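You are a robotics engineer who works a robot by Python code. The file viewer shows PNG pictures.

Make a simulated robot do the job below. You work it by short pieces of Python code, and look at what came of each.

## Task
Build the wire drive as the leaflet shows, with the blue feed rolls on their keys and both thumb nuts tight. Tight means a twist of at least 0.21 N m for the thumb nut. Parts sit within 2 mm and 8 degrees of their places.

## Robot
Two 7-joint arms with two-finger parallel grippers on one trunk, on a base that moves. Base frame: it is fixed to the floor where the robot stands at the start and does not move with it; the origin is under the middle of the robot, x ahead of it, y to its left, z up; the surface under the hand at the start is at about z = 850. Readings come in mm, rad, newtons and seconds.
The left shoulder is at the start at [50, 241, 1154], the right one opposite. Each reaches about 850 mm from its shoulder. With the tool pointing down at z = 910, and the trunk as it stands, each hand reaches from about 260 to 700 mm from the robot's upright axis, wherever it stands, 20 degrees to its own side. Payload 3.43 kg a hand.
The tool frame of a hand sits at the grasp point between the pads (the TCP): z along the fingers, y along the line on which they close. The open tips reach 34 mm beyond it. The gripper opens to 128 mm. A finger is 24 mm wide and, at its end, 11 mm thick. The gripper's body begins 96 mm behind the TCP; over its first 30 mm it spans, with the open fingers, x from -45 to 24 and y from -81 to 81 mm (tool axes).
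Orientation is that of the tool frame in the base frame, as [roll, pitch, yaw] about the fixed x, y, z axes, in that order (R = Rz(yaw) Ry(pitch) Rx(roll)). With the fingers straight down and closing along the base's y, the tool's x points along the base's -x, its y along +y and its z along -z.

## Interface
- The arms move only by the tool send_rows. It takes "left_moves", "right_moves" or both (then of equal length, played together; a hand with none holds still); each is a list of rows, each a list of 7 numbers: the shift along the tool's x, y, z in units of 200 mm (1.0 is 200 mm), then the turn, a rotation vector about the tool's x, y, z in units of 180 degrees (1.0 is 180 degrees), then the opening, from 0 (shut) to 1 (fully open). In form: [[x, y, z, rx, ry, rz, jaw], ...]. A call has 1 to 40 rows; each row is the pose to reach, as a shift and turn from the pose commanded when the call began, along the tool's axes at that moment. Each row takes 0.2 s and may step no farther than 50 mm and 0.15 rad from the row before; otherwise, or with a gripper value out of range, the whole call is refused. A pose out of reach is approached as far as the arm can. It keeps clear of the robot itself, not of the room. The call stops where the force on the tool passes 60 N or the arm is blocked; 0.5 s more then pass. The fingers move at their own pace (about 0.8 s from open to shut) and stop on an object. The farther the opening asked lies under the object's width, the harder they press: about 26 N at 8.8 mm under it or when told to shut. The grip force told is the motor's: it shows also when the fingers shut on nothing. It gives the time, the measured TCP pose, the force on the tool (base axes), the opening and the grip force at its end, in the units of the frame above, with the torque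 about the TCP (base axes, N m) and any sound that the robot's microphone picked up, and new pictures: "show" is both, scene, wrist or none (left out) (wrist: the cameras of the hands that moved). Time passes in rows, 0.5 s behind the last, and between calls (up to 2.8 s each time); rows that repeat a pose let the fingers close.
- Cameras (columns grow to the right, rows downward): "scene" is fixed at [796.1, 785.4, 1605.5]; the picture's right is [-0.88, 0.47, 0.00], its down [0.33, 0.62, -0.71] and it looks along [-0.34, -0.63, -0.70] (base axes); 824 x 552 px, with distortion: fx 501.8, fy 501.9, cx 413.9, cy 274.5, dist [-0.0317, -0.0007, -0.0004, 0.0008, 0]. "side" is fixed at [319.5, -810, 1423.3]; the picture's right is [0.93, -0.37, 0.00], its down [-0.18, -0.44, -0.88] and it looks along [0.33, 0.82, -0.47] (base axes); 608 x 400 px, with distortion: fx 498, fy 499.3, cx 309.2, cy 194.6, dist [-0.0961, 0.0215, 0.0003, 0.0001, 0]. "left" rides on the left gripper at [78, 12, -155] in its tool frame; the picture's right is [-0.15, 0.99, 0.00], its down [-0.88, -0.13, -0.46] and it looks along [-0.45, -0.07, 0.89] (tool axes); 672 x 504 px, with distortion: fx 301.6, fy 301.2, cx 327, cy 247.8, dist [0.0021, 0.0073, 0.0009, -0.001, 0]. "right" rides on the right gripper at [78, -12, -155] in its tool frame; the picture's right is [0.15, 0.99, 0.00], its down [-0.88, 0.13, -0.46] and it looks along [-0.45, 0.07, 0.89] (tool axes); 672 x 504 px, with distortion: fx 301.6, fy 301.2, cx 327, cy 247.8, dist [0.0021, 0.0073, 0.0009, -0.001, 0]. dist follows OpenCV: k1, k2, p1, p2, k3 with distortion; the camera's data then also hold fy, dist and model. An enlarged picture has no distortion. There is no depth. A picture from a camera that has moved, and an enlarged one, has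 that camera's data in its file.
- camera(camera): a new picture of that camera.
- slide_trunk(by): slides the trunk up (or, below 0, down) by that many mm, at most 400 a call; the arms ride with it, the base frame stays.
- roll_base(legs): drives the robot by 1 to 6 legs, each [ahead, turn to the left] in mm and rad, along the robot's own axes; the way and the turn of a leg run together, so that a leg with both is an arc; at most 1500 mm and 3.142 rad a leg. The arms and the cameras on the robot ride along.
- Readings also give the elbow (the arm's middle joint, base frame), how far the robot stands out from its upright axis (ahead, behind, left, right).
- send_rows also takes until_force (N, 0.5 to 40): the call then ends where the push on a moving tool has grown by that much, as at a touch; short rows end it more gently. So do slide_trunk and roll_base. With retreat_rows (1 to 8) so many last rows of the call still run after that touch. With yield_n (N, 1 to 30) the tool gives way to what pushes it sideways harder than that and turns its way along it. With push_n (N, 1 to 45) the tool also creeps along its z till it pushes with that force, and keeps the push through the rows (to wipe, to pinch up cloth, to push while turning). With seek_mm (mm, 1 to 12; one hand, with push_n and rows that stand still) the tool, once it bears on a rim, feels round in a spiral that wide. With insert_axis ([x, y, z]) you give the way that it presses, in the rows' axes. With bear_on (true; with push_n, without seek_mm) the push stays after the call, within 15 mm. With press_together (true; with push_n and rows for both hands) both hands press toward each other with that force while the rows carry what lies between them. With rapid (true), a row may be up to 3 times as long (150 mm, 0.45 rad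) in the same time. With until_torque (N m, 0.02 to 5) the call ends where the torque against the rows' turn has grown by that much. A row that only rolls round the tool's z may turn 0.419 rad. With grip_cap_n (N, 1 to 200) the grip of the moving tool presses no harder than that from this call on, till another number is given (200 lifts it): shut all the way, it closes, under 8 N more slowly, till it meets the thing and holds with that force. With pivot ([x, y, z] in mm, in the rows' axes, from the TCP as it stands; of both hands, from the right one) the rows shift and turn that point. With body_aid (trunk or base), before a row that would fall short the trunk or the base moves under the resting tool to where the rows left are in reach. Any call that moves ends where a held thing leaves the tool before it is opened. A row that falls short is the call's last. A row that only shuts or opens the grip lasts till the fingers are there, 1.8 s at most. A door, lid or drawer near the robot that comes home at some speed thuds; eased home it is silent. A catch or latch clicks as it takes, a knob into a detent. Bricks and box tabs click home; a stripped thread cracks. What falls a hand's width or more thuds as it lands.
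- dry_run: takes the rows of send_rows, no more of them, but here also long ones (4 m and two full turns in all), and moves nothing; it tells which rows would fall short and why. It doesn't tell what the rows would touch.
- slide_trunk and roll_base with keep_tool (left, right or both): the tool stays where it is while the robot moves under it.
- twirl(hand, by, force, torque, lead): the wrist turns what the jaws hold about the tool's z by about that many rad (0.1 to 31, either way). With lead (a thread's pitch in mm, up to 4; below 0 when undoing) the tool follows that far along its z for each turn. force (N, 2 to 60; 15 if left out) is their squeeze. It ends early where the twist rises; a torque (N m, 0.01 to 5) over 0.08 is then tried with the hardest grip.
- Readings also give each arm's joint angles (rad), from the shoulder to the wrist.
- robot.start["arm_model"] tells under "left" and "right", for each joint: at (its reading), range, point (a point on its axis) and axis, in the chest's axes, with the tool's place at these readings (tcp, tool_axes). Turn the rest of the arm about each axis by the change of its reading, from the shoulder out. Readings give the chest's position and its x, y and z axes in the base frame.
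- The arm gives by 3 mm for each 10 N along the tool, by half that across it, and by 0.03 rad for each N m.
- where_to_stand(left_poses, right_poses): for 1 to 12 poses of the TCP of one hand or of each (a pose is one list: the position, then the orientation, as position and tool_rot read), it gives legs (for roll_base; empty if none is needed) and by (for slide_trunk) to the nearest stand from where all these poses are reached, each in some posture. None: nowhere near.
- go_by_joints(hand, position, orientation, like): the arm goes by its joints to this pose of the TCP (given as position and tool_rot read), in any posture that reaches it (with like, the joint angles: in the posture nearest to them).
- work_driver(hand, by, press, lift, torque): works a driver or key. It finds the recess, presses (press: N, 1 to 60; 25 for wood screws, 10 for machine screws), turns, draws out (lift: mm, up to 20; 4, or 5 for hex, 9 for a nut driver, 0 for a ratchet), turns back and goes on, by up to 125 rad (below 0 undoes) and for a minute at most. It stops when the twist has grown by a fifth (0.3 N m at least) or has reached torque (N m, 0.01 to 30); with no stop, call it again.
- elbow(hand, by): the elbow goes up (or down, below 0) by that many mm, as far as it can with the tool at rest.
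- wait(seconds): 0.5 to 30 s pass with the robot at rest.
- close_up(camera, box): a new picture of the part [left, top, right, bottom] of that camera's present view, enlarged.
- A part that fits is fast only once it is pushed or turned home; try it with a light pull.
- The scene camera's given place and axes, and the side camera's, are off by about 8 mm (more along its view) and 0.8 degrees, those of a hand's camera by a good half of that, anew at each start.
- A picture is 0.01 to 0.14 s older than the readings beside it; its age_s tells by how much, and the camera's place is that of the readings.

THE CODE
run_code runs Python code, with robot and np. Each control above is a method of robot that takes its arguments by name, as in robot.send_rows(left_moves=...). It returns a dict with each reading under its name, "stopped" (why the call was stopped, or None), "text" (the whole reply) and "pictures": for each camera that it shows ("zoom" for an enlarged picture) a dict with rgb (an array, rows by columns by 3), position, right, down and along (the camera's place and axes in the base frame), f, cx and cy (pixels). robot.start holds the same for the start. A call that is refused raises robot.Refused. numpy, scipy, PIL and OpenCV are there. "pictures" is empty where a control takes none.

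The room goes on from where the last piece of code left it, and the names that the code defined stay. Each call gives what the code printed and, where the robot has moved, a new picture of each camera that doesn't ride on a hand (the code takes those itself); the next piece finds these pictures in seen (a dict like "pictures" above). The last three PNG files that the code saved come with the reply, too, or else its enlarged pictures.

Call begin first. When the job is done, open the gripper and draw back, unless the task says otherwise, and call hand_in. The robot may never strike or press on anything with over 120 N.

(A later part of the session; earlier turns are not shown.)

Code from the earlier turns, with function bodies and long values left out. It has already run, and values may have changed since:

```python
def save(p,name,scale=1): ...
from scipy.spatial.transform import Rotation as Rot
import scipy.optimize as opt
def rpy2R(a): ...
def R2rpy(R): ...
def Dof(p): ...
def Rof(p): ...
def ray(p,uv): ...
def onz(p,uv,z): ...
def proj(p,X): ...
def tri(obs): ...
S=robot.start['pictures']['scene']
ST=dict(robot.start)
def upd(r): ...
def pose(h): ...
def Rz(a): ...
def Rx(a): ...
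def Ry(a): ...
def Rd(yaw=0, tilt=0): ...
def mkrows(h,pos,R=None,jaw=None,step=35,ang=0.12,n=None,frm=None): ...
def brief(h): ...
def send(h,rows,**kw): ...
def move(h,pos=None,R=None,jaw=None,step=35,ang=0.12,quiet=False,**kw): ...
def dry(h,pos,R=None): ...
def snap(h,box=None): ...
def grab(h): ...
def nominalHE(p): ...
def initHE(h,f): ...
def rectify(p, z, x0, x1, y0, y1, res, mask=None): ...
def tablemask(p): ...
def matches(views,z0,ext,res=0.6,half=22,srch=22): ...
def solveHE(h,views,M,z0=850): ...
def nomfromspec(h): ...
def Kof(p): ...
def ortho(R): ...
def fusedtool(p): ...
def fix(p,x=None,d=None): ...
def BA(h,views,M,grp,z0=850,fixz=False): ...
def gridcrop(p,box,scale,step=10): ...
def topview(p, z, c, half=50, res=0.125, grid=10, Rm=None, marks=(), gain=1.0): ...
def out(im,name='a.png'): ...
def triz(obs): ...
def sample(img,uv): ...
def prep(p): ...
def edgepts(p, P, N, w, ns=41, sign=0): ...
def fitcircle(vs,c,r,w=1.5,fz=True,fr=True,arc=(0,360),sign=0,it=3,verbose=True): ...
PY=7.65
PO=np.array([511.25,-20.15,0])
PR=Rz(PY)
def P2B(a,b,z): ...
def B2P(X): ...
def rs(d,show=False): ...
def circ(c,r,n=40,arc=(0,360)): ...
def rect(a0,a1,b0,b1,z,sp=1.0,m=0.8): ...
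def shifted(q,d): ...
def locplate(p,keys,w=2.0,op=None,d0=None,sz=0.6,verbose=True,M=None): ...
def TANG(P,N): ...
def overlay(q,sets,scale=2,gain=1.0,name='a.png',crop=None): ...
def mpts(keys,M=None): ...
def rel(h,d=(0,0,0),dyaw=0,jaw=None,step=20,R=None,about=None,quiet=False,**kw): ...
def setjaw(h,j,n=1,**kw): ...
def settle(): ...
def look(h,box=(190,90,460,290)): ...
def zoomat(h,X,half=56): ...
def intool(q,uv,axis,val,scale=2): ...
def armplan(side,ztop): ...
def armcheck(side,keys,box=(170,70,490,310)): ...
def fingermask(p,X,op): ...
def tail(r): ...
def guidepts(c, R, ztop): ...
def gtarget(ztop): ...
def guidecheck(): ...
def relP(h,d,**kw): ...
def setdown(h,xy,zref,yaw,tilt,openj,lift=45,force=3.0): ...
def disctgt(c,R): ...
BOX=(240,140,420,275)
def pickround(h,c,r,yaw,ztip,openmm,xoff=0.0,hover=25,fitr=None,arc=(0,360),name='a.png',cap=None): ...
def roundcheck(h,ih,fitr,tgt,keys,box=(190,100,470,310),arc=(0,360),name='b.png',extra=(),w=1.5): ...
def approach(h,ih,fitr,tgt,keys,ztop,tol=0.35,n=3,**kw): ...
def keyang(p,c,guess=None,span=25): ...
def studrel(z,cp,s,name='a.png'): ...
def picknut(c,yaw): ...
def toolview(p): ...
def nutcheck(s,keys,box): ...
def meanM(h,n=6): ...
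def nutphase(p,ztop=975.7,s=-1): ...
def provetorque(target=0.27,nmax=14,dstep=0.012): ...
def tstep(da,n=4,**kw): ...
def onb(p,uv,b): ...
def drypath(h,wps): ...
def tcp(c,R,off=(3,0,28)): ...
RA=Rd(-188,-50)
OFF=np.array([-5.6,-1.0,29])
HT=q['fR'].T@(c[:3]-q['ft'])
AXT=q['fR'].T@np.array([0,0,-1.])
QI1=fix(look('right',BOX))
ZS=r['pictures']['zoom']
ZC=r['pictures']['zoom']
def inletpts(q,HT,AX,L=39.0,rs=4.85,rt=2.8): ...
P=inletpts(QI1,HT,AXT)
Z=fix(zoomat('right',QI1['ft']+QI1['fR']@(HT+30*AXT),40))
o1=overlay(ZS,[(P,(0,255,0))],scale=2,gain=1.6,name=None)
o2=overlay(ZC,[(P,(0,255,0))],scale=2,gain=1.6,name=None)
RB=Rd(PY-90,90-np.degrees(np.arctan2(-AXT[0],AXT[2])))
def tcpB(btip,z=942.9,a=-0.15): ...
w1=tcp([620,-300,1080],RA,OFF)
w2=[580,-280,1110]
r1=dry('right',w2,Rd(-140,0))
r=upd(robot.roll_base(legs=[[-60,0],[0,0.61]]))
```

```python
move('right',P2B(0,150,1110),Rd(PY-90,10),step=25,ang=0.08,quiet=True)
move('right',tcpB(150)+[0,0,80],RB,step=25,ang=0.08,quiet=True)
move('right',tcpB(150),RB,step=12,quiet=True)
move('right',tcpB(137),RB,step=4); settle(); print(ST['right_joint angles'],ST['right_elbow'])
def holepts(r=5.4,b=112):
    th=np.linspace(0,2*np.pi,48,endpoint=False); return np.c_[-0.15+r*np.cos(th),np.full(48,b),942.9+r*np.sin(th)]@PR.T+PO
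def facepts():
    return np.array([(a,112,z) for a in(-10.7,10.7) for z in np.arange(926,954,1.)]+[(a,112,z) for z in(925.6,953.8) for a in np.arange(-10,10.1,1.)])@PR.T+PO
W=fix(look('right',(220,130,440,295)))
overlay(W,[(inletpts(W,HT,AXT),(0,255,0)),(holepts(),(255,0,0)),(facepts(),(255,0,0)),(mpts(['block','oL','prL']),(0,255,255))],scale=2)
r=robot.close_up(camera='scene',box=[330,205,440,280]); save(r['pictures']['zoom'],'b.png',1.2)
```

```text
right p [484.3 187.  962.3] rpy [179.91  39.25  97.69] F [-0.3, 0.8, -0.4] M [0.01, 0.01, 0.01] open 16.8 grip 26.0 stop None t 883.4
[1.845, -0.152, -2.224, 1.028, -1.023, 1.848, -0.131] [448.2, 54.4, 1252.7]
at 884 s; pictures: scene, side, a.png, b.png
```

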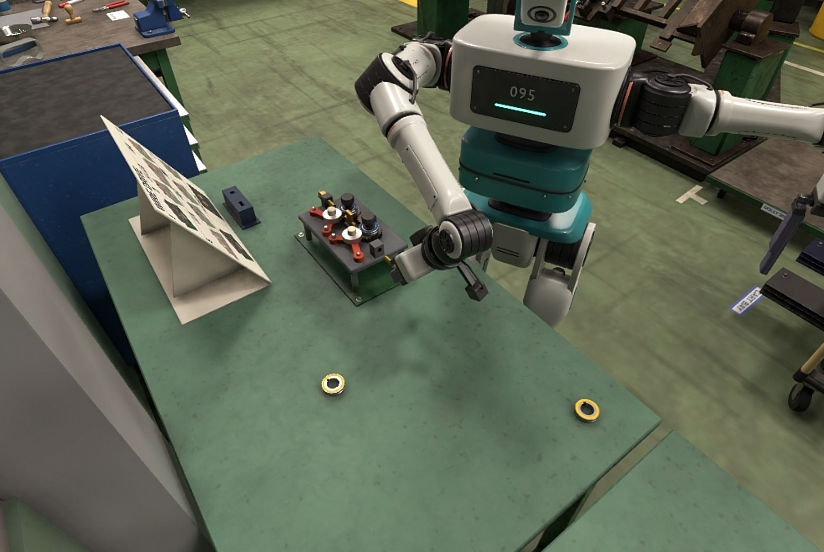

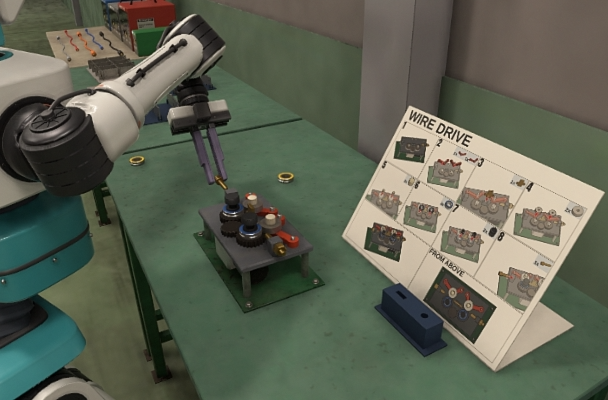

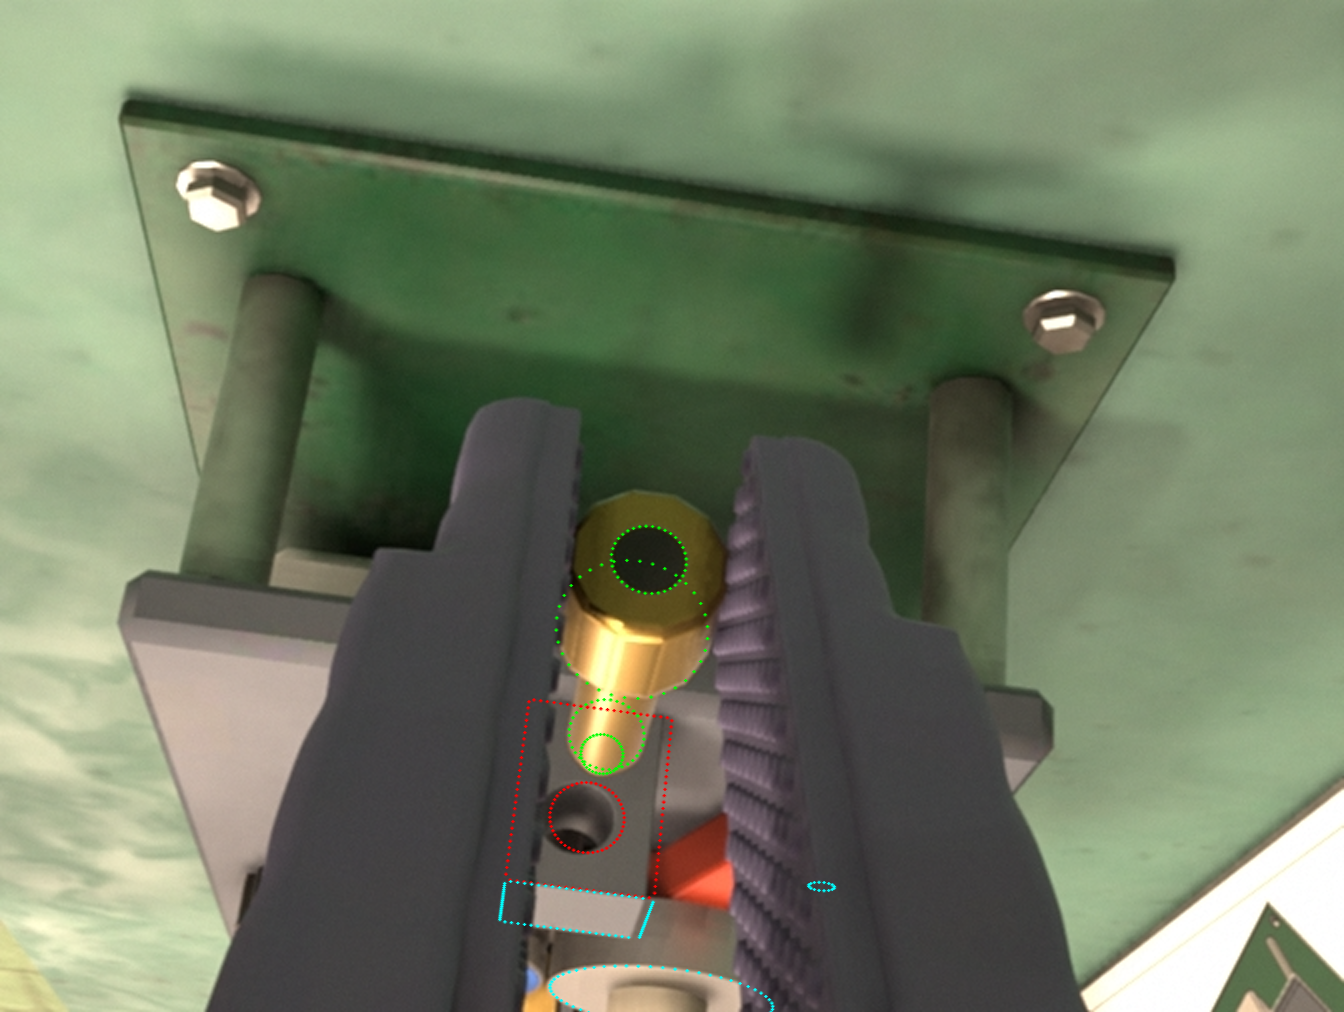

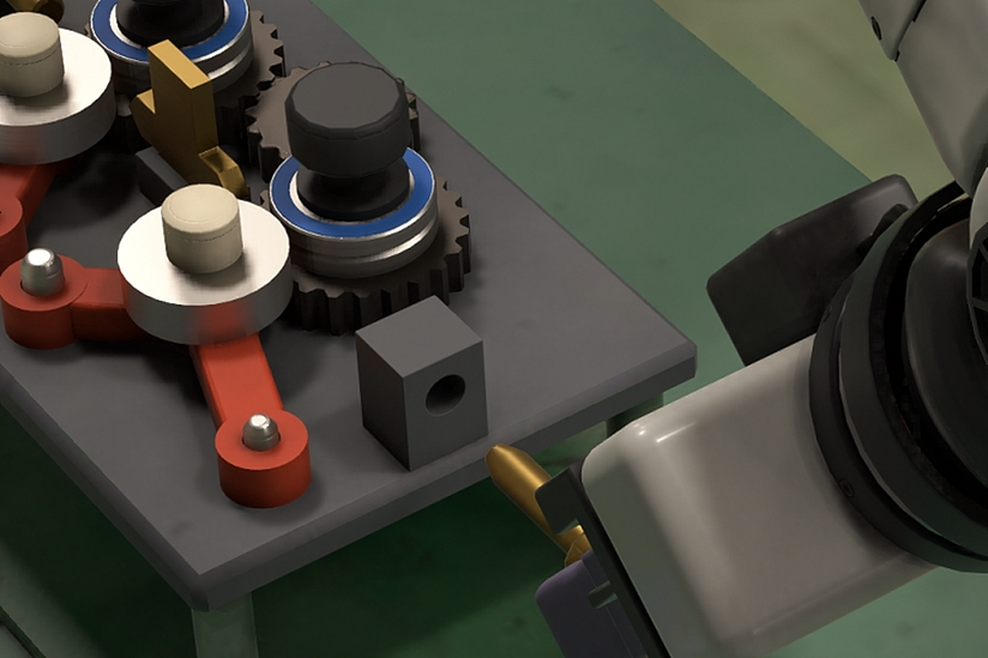

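```python
def holefit(q,c0=(-0.15,942.9),arc=(0,360),w=2.0):
    c=np.array(c0,float); th=np.radians(np.linspace(*arc,60)); Nl=np.c_[np.cos(th),0*th,np.sin(th)]
    for ww in(w,1.0,0.6):
        P=(np.array([c[0],112,c[1]])+5.4*Nl)@PR.T+PO; U,g,ok=edgepts(q,P,Nl@PR.T,ww); X=onb(q,U,112)[:,[0,2]]; wt=np.sqrt(np.minimum(g/np.median(g),1))
        s=opt.least_squares(lambda y:wt*(np.linalg.norm(X-y,axis=1)-5.4),c,loss='cauchy',f_scale=0.1); c=s.x
    return c,np.median(np.abs(s.fun))
def inletcheck(arc=(0,360),c0=(-0.8,942.9)):
    q=fix(zoomat('right',pose('right')[0]+pose('right')[1]@(HT+45*AXT),45))
    c,res=holefit(q,c0,arc)
    tip=B2P(q['ft']+q['fR']@(HT+55.85*AXT)); ax=PR.T@q['fR']@AXT
    e=np.array([c[0]-tip[0],0,c[1]-tip[2]])
    print('hole',c,'res %.2f'%res,'tip',tip,'err',e,'axis deg',np.degrees(ax[[0,2]]))
    th=np.linspace(0,2*np.pi,48); H=np.c_[c[0]+5.4*np.cos(th),np.full(48,112),c[1]+5.4*np.sin(th)]@PR.T+PO
    overlay(q,[(inletpts(q,HT,AXT),(0,255,0)),(H,(255,0,0))],scale=1.6,gain=1.2)
    return e,tip,ax,q
e,tip,ax,q=inletcheck()
Rc=Rot.from_rotvec(0.7*np.cross(PR@ax,PR@np.array([0,-1.,0]))).as_matrix()
rel('right',PR@(e+[0,122-tip[1],0]),R=Rc,about=P2B(*tip),step=3); settle()
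e,tip,ax,q=inletcheck(arc=(-15,195))
```

```text
hole [ -1.68 943.2 ] res 0.07 tip [ -0.23 137.17 943.06] err [-1.45  0.    0.14] axis deg [-0.   -0.41]
right p [484.4 172.1 961.4] rpy [179.74  39.99  97.52] F [-0.2, -0.5, -0.7] M [0.03, 0.02, 0.01] open 16.8 grip 25.9 stop None t 885.4
hole [ -1.73 943.61] res 0.04 tip [ -1.89 122.51 944.  ] err [ 0.16  0.   -0.39] axis deg [0.04 0.28]
at 886 s; pictures: scene, side, a.png
```

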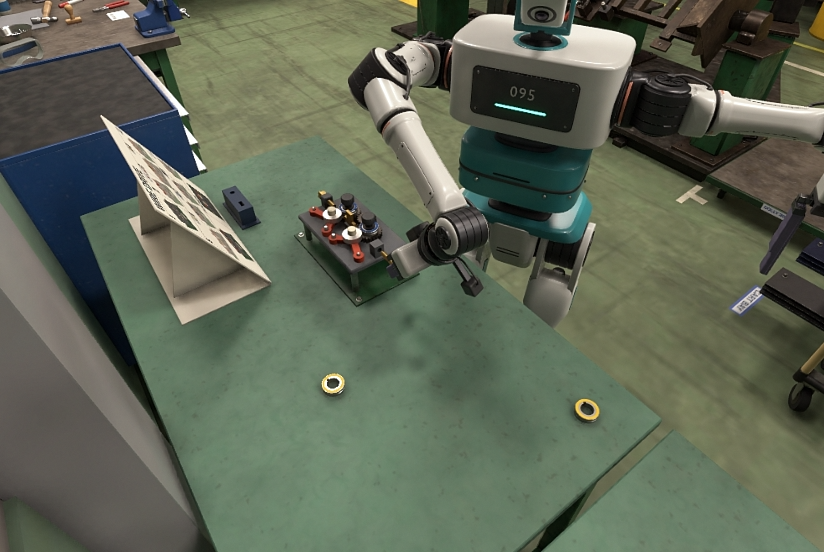

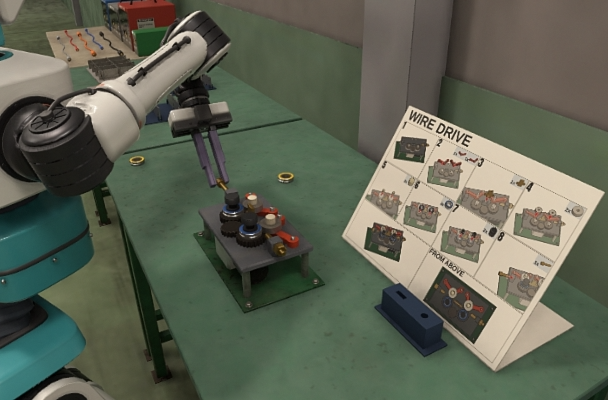

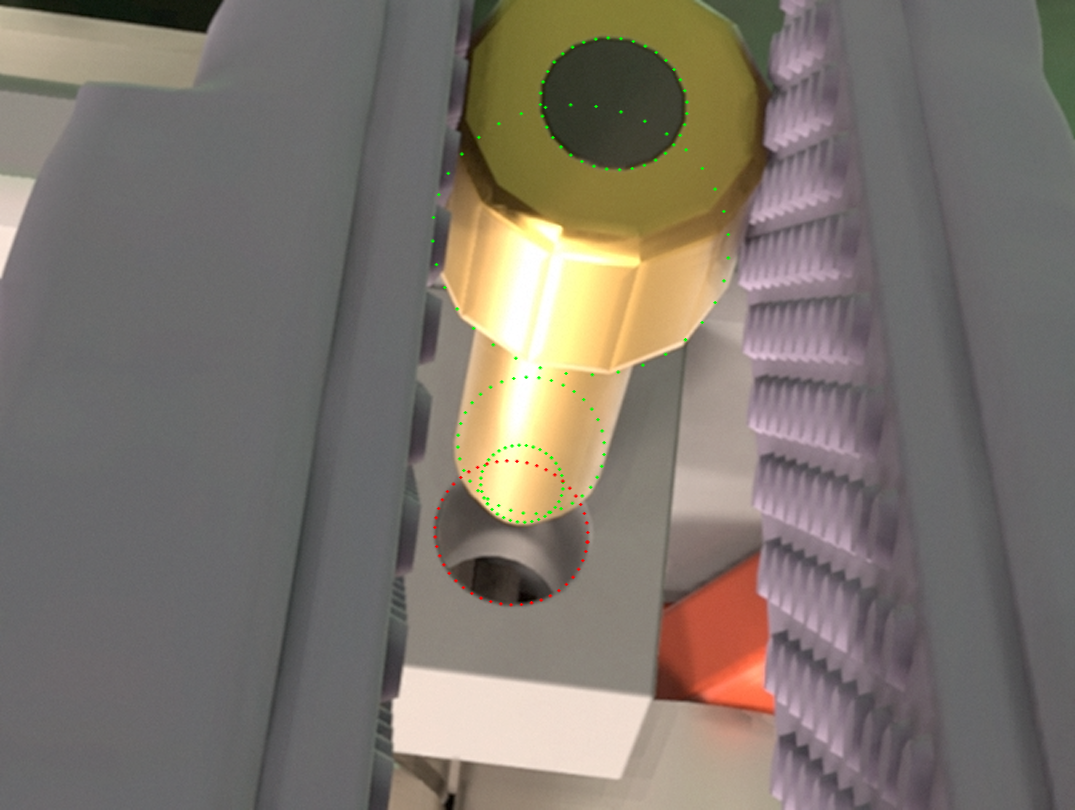

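```python
r=relP('right',[0.1,-28,-0.3],step=0.9,until_force=4.0); tail(r); settle(); brief('right')
e,tip,ax,q=inletcheck(arc=(30,150),c0=(-1.7,943.4))
if not r['stopped']:
    r=relP('right',[0,73-tip[1]-3,0],step=0.7,until_force=5.0); tail(r); settle(); brief('right')
    q=fix(look('right',BOX)); print('tip',B2P(q['ft']+q['fR']@(HT+55.85*AXT)))
    overlay(q,[(inletpts(q,HT,AXT),(0,255,0))],scale=1.6,gain=1.2,name='b.png')
r=robot.close_up(camera='scene',box=[330,205,440,280]); save(r['pictures']['zoom'],'c.png',1.2)
```

```text
right p [489.5 144.1 962. ] rpy [179.62  39.88  97.63] F [1.0, 1.3, 0.5] M [-0.04, -0.01, 0.07] open 16.8 grip 26.6 stop None t 892.7
right p [489.5 144.  962. ] rpy [179.68  39.88  97.57] F [2.0, 0.7, 0.4] M [0.0, -0.04, 0.08] open 16.8 grip 26.6 stop None t 893.2
hole [ -1.32 943.06] res 0.05 tip [ -1.5   94.43 943.55] err [ 0.17  0.   -0.49] axis deg [0.17 0.32]
TEXT: time: 900.2 | stopped: stopped in row 33 (right hand): the force on the tool changed by as much as was asked; the commanded pose now lies on the row's line, as far along as the tool got
right p [491.9 123.8 961.6] rpy [179.68  39.88  97.46] F [-0.2, 1.5, 0.0] M [0.07, -0.02, -0.01] open 16.8 grip 26.0 stop stopped in row 33 (right hand): the force on the tool changed by as much as was asked; the commanded pose now lies on the row's line, as far along as the tool got t 900.2
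>> stopped in row 33 (right hand): the force on the tool changed by as much as was asked; the commanded pose now lies on the row's line, as far along as the tool got
right p [491.9 123.8 961.6] rpy [179.68  39.88  97.46] F [-1.0, 1.8, -1.8] M [0.02, 0.01, -0.02] open 16.8 grip 25.4 stop None t 900.7
tip [ -0.97  73.69 943.08]
at 901 s; pictures: scene, side, a.png, b.png, c.png
```

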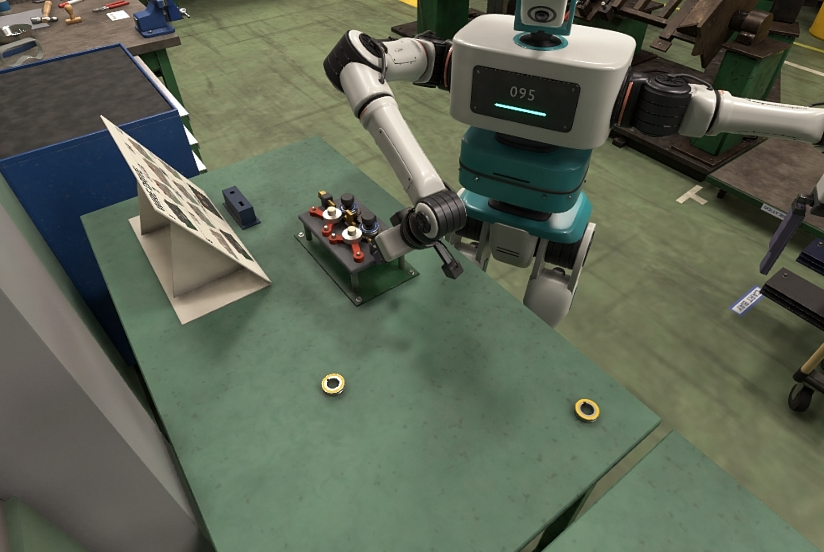

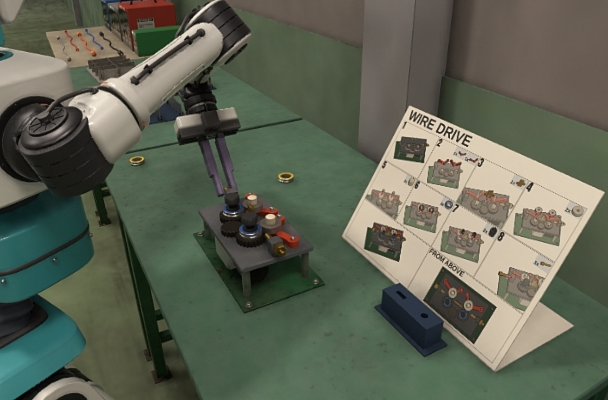

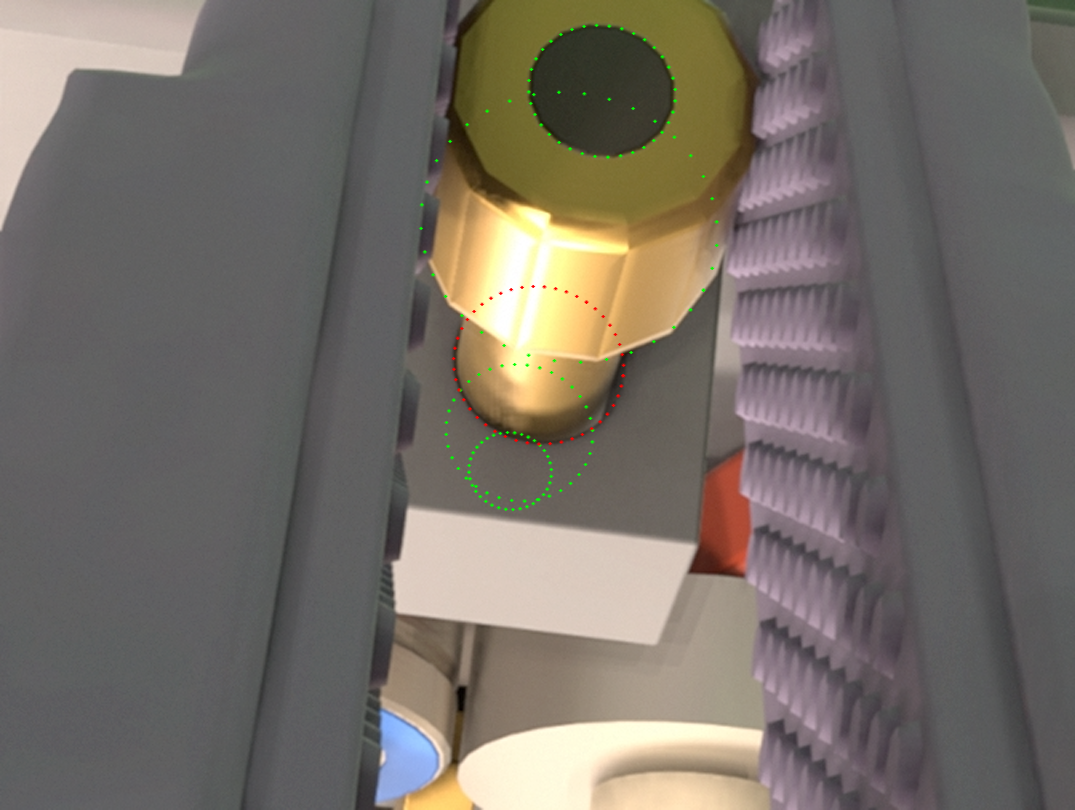

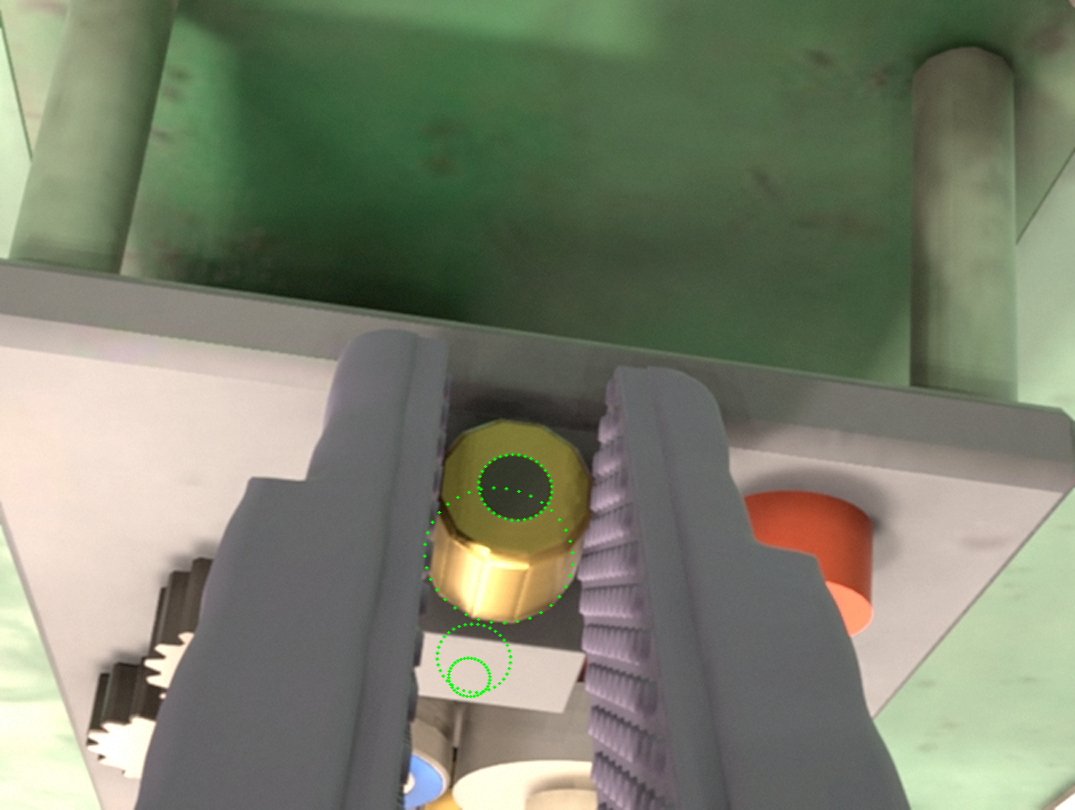

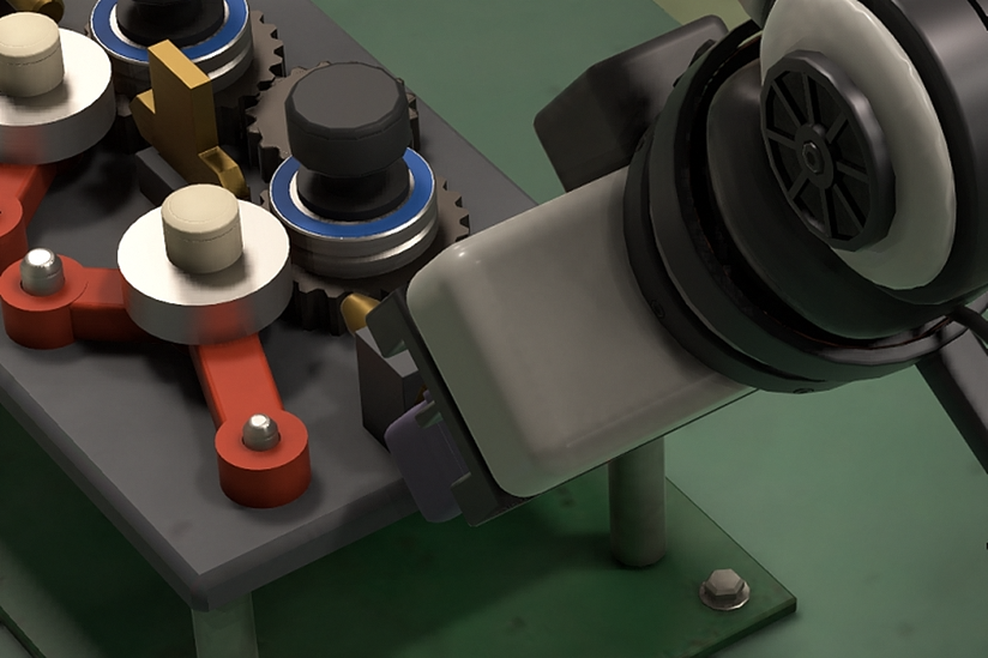

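```python
def tipnow():
    q=fix(snap('right')); return B2P(q['ft']+q['fR']@(HT+55.85*AXT))
r=relP('right',[0,-6,0],step=0.4,until_force=15.0); tail(r); settle(); brief('right'); print(tipnow())
r=relP('right',[0,7,0],step=0.4,until_force=20.0,quiet=True) if False else None
f0=np.array(ST['right_ft_force'])
for i in range(7):
    r=relP('right',[0,1.0,0],step=0.5,quiet=True); tail(r); settle()
    f=PR.T@np.array(ST['right_mean force']); t=tipnow(); print(i,'F plate',f,'tip',t)
    if f[1]<-3.5 or t[1]>75.5: break
```

```text
right p [491.9 123.6 962. ] rpy [179.79  39.3   97.57] F [1.2, 11.5, -0.7] M [0.13, -0.03, 0.07] open 16.8 grip 26.1 stop None t 903.9
right p [491.9 123.5 962. ] rpy [179.79  39.3   97.57] F [0.2, 11.0, -0.3] M [0.15, -0.01, 0.11] open 16.8 grip 25.9 stop None t 904.4
[ -1.75  73.37 943.01]
0 F plate [ 1.94 11.3  -0.91] tip [ -1.72  73.36 943.05]
1 F plate [ 2.11  8.76 -0.35] tip [ -1.37  73.55 943.13]
2 F plate [ 1.43  7.29 -0.54] tip [ -1.5   73.56 943.13]
3 F plate [1.07 5.09 1.4 ] tip [ -1.5   73.89 943.46]
4 F plate [2.21 3.58 1.65] tip [ -1.46  73.94 943.42]
5 F plate [1.56 2.21 1.09] tip [ -1.13  73.52 943.91]
6 F plate [ 2.07 -0.21  2.63] tip [ -0.67  73.24 943.65]
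at 913 s; pictures: scene, side
```

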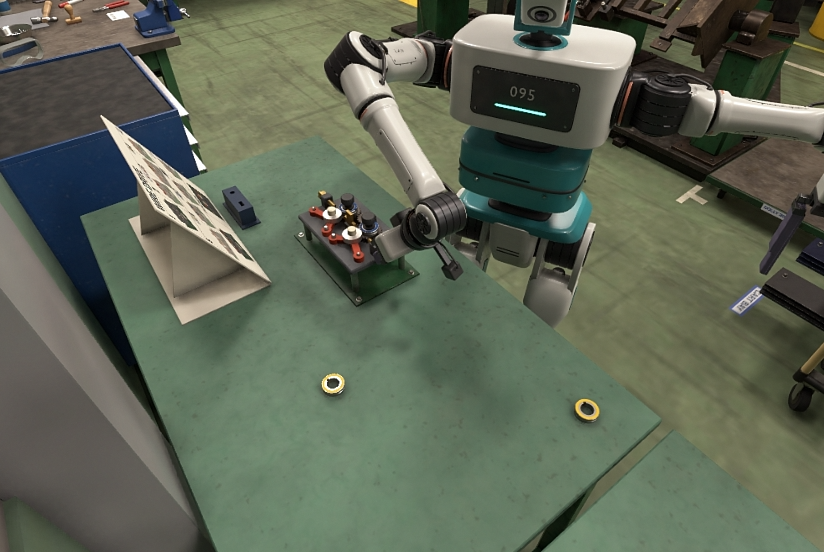

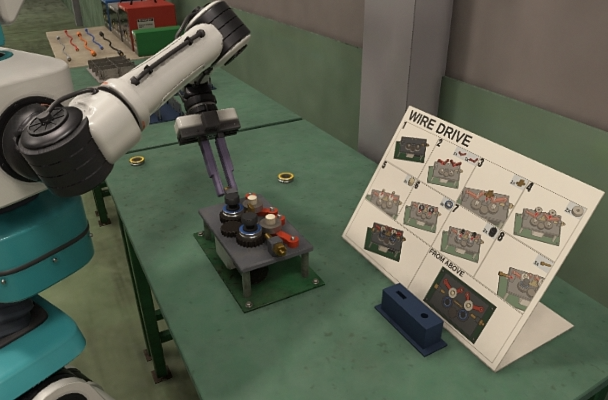

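```python
for i in range(4):
    r=relP('right',[-0.2,1.0,0.3],step=0.5,quiet=True); tail(r); settle()
    f=PR.T@np.array(ST['right_mean force']); t=tipnow(); print(i,'F plate',f,'tip',t)
    if f[1]<-3.5 or t[1]>75.8: break
q=fix(zoomat('right',pose('right')[0]+pose('right')[1]@(HT+15*AXT),45)); save(q,'a.png',1.5)
```

```text
0 F plate [ 1.49 -0.2  -0.06] tip [ -1.39  75.19 944.  ]
1 F plate [ 2.51 -0.98  0.8 ] tip [ -1.13  76.26 943.94]
at 916 s; pictures: scene, side, a.png
```

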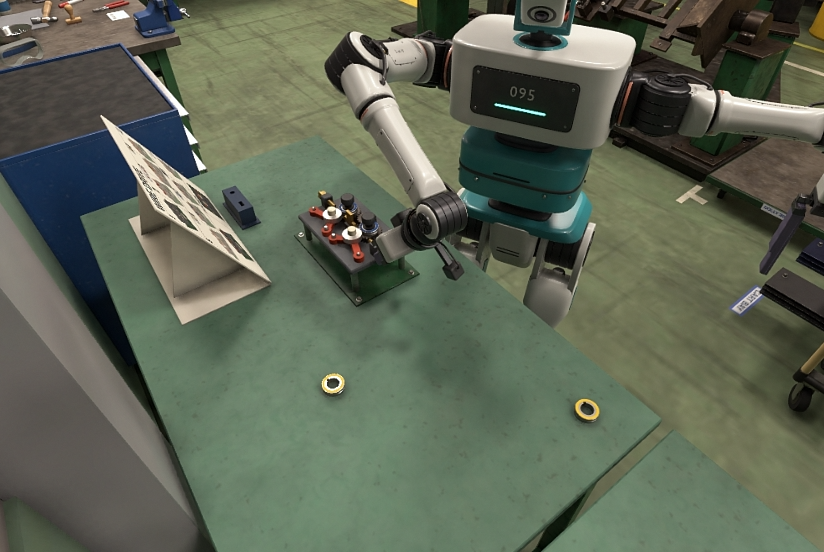

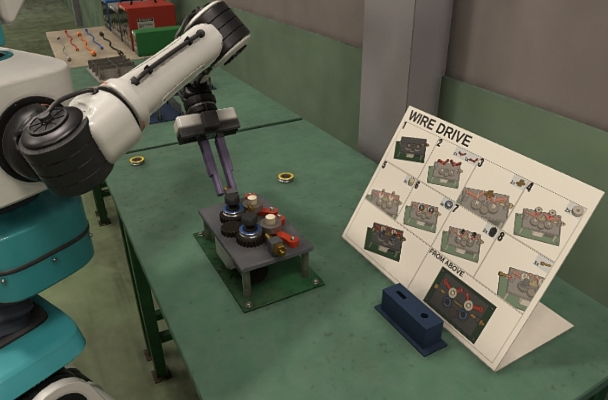

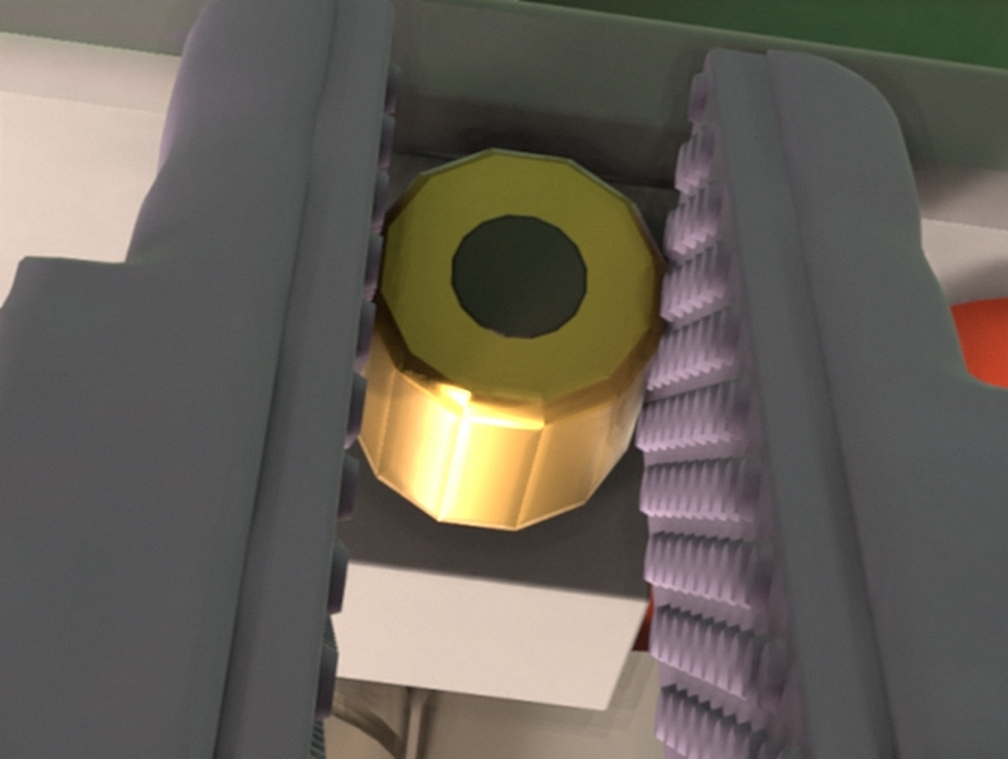

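```python
r=robot.wait(seconds=0.5)
print(r['text'])
print(tipnow())
```

```text
time: 916.0
left_position: [-23.2, 600.1, 1081.0]
left_tool_rot: [3.14, 0.003, -2.53]
left_ft_force: [-0.8, 0.1, 0.2]
left_mean force: [0.12, 0.2, 0.04]
left_moment: [0.01, 0.0, 0.0]
left_opening: 127.7
left_gripper_force: 0.1
left_joint angles: [1.618, 1.772, -1.159, 1.854, 1.695, -2.011, 0.105]
left_elbow: [-247.3, 450.7, 1187.0]
right_position: [492.2, 126.9, 962.1]
right_tool_rot: [3.138, 0.697, 1.7]
right_ft_force: [2.3, 0.0, -0.3]
right_mean force: [2.28, -0.38, 0.5]
right_moment: [-0.04, -0.08, 0.15]
right_opening: 16.8
right_gripper_force: 26.0
right_joint angles: [1.923, 0.028, -2.229, 1.346, -1.042, 1.773, -0.031]
right_elbow: [477.0, 6.8, 1276.5]
trunk travel left (down, up): [-352.0, 49.0]
robot x, y, heading: [63.9, -0.5, 0.612]
stands out: [546.0, 280.0, 620.0, 304.0]
chest position: [62.5, -0.4, 1181.3]
chest axes: [[0.8171, 0.5765, -0.0002], [-0.5765, 0.8171, 0.0002], [0.0002, -0.0001, 1.0]]
[ -1.17  76.27 943.94]
at 916 s; pictures: scene, side
```

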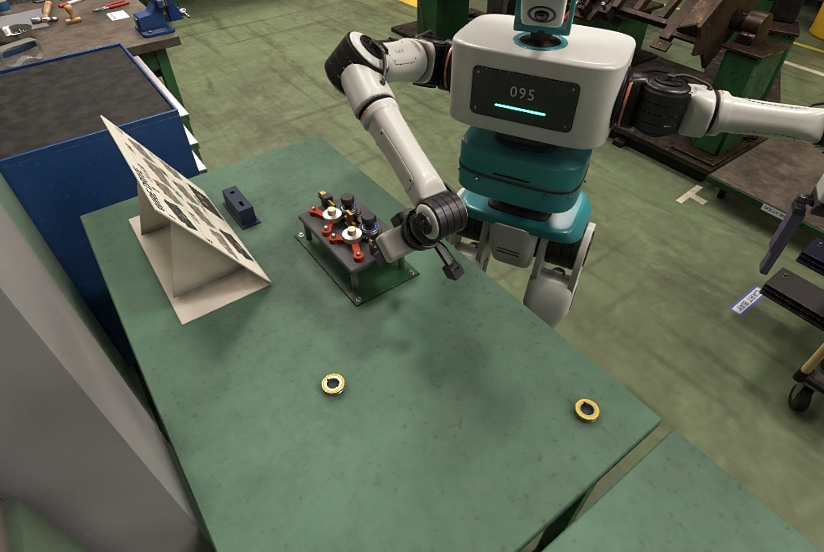

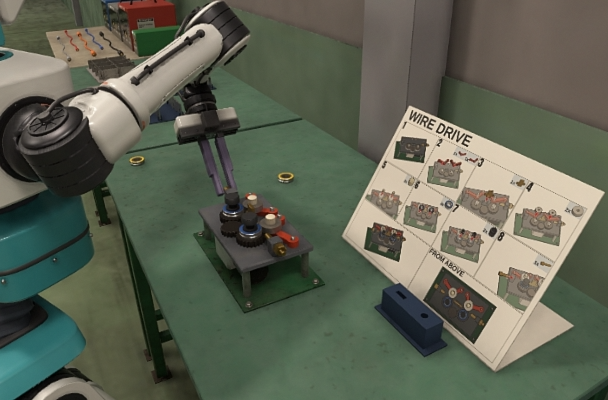

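```python
r=relP('right',[0,-12,0],step=0.4,until_force=18)
print(r['text'][:900])
print(tipnow())
q=fix(snap('right')); save(q,'w.png',1.5)
```

```text
TEXT: time: 922.8 | stopped: stopped in row 30 (right hand): the force on the tool changed by as much as was asked; the commanded pose now lies on the row's line, as far along as the tool got
right p [491.2 124.  962.4] rpy [179.56  39.48  97.75] F [1.9, 4.1, 0.9] M [0.13, -0.03, 0.08] open 16.8 grip 25.9 stop stopped in row 30 (right hand): the force on the tool changed by as much as was asked; the commanded pose now lies on the row's line, as far along as the tool got t 922.8
time: 922.8
left_position: [-23.0, 600.4, 1080.6]
left_tool_rot: [3.139, 0.002, -2.531]
left_ft_force: [-0.2, 0.3, -0.2]
left_moment: [0.01, -0.03, -0.03]
left_opening: 127.7
left_gripper_force: 0.0
left_joint angles: [1.618, 1.772, -1.159, 1.854, 1.695, -2.011, 0.105]
left_elbow: [-247.3, 450.7, 1187.0]
right_position: [491.2, 124.0, 962.4]
right_tool_rot: [3.134, 0.689, 1.706]
right_ft_force: [1.9, 4.1, 0.9]
right_moment: [0.13, -0.03, 0.08]
right_opening: 16.8
right_gripper_force: 25.9
right_joint angles: [1.932, 0.045, -2.224, 1.375, -1.051, 1.761, -0.023]
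right_elbow: [479.3, 4.7, 1277.9]
right joints allow a turn about the tool's z of: [3.142, -2.967]
trunk travel left (down, up): [-352.0, 49.0]
robot x, y, heading: [63.9, -0.6, 0.612]
stands out: [543.0, 280.0, 621.0, 307.0]
chest position: [62.5, -0.0, 1181.3]
chest axes: [[0.8173, 0.5762, -0.0005], [-0.5762, 0.8173, -0.0003], [0
[ -1.25  73.8  943.81]
at 923 s; pictures: scene, side, w.png
```

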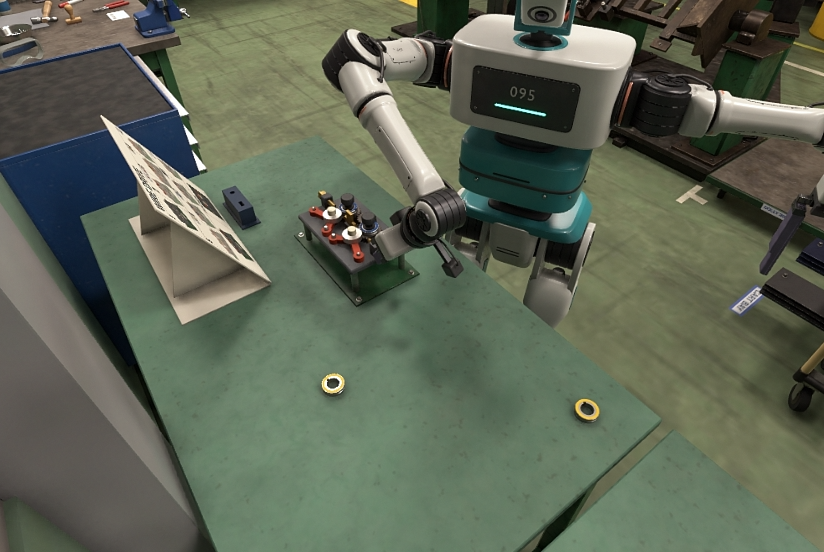

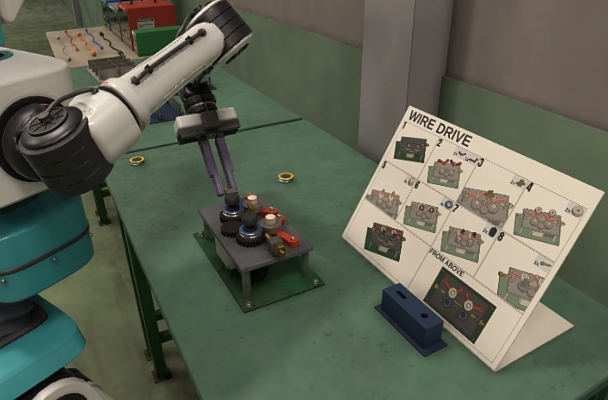

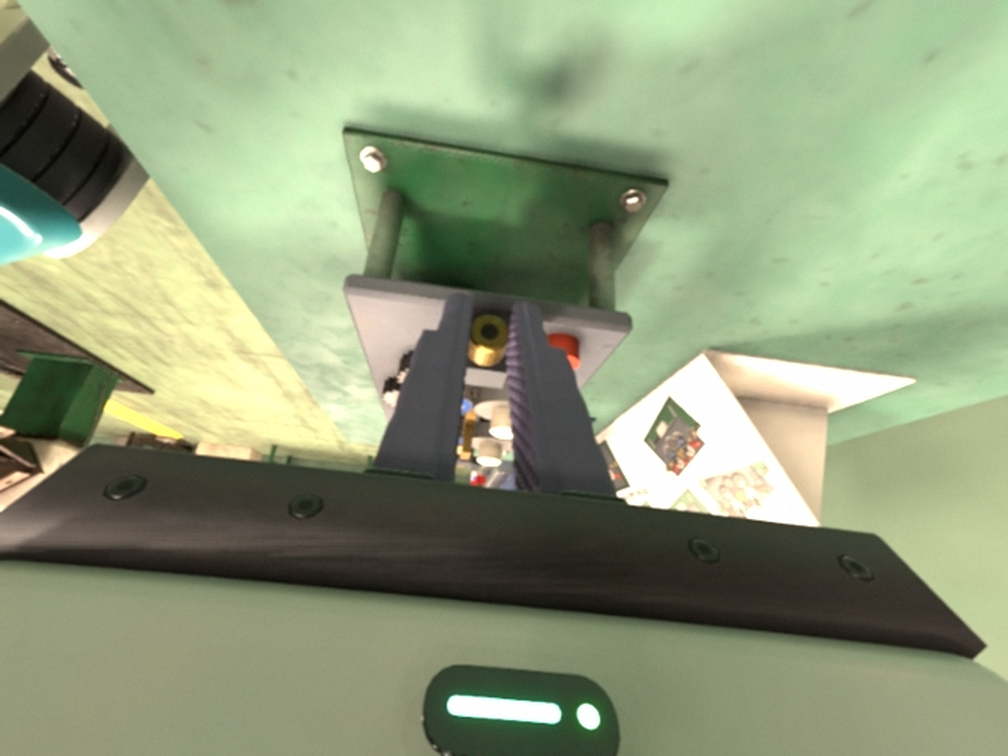

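```python
r=setjaw('right',24/128,n=3); tail(r)
r=setjaw('right',32/128,n=2); tail(r)
z=snap('right',[270,170,390,260]); save(z,'w.png',1.0)
```

```text
right p [491.1 124.2 962.3] rpy [179.68  39.42  97.69] F [-0.2, -0.3, -0.2] M [0.0, 0.06, 0.01] open 23.6 grip 0.1 stop None t 924.4
right p [491.2 124.1 962.3] rpy [179.68  39.42  97.69] F [-0.4, 0.1, 0.4] M [0.05, 0.05, -0.02] open 31.7 grip 0.0 stop None t 925.1
at 925 s; pictures: scene, side, w.png
```

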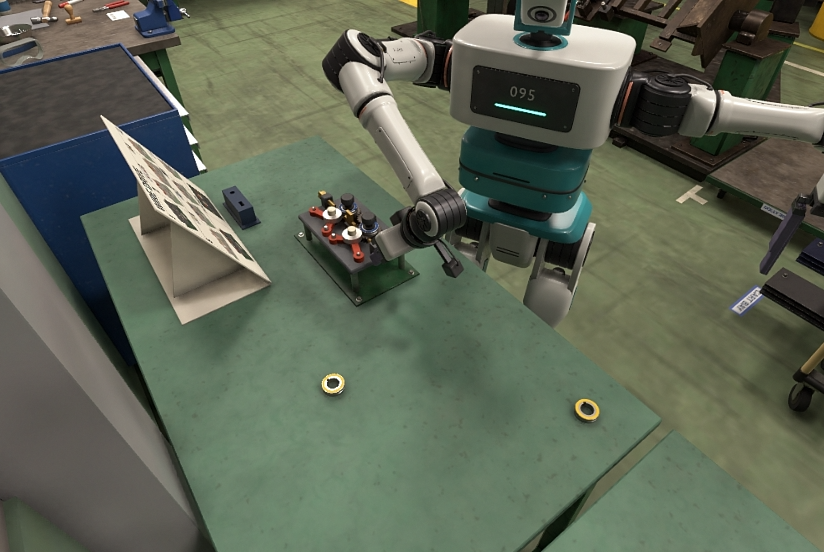

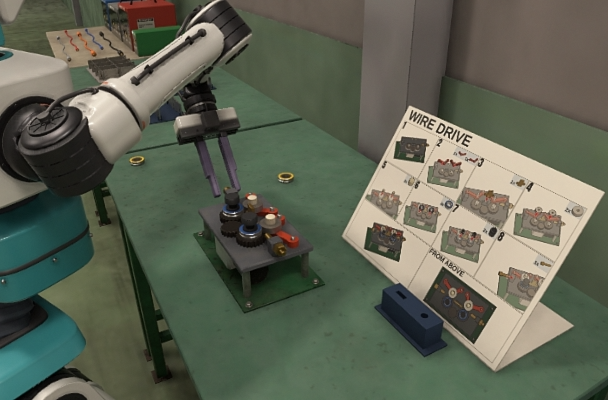

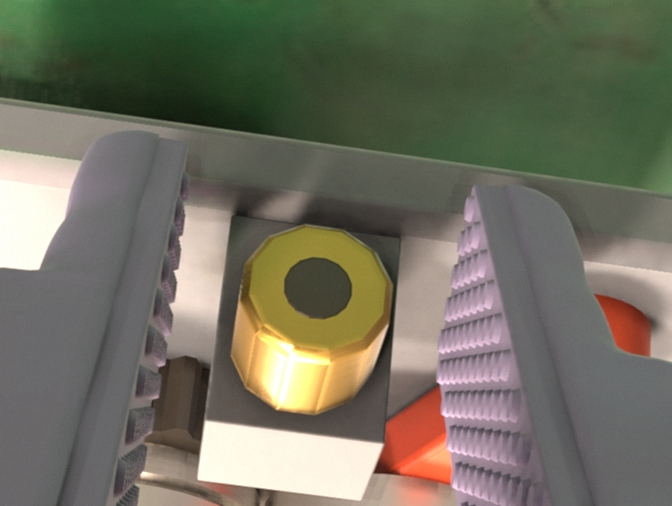

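```python
p,R=pose('right')
r=rel('right',-R[:,2]*50,step=8); tail(r)
r=rel('right',[0,0,60],step=15); tail(r)
q=fix(snap('right')); save(q,'w.png',1.5)
s=robot.close_up(camera='scene',box=[320,195,410,255])['pictures']['zoom']; save(s,'s.png',1.0)
```

```text
right p [ 486.7  154.3 1002.5] rpy [179.91  39.88  97.46] F [-1.2, 0.6, 0.9] M [0.01, 0.0, 0.01] open 31.7 grip 0.0 stop None t 926.9
right p [ 487.8  155.9 1062.2] rpy [179.85  39.76  97.35] F [0.5, 0.2, -0.9] M [0.0, -0.03, 0.01] open 31.7 grip 0.0 stop None t 928.1
at 928 s; pictures: scene, side, w.png, s.png
```

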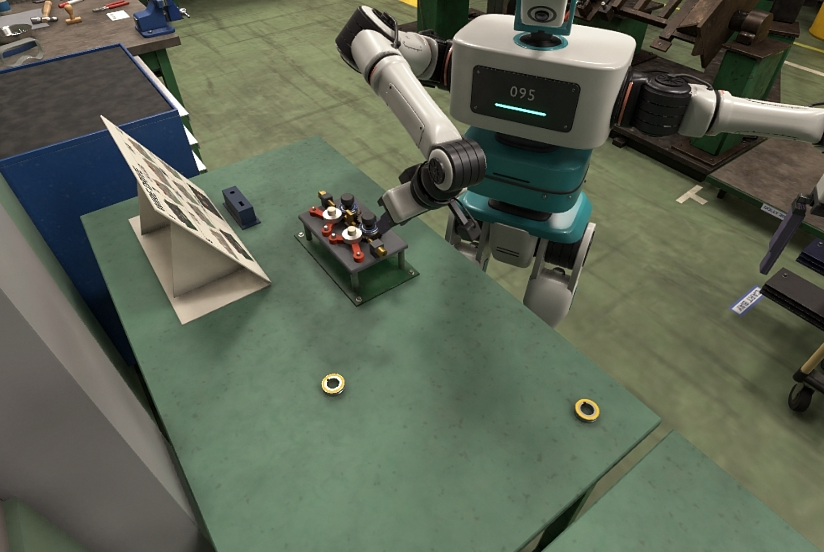

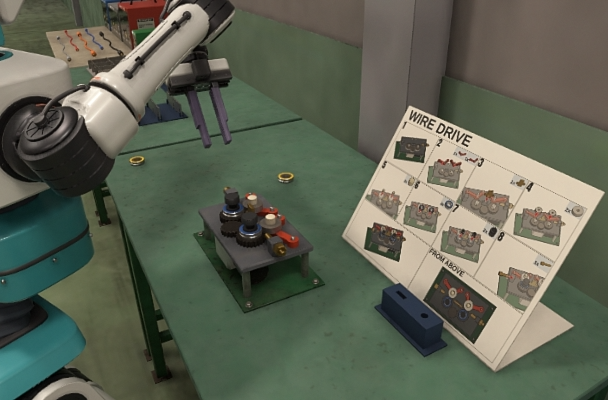

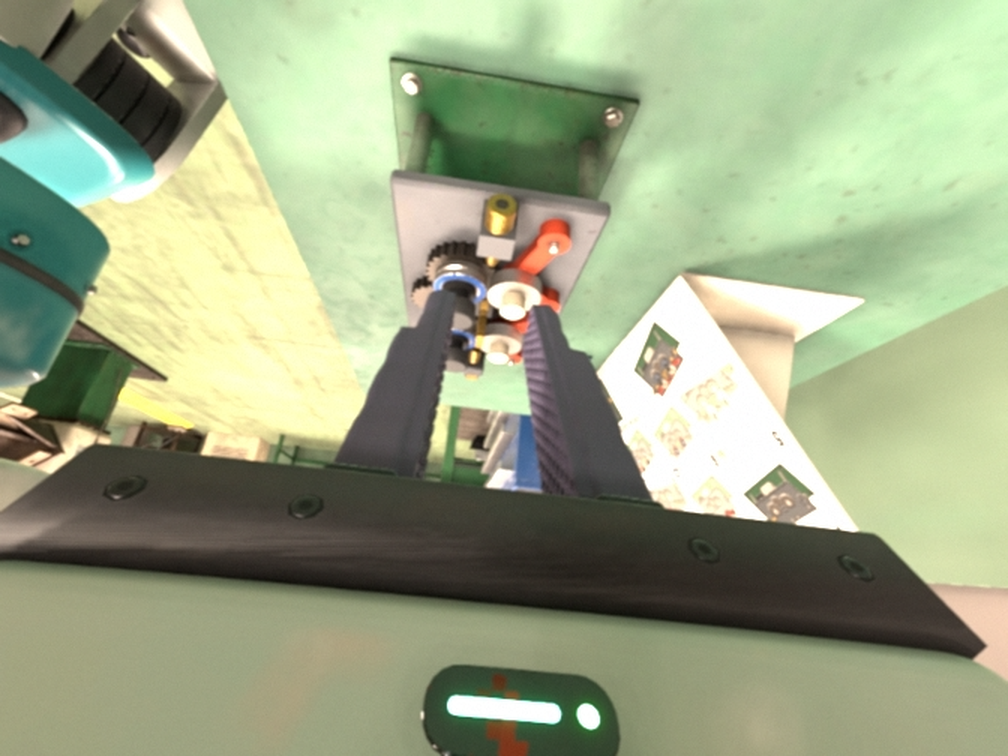

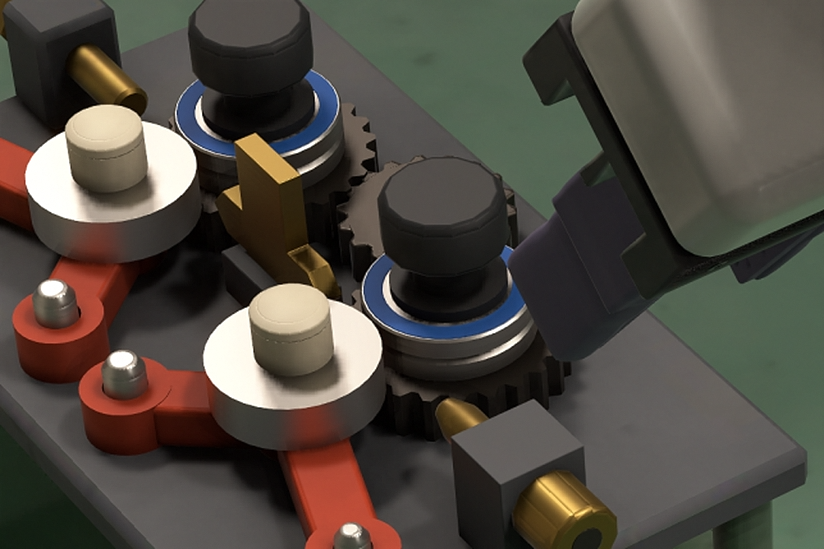

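```python
Rv=Rd(PY-90,0)
tgt=P2B(10,34,1062)
print(tgt); print(dry('right',tgt,Rv))
```

```text
[ 516.63   14.88 1062.  ]
every row is in reach
{'stopped': None, 'text': 'every row is in reach', 'every row is in reach': '', 'pictures': {}}
at 928 s; pictures: scene, side
```

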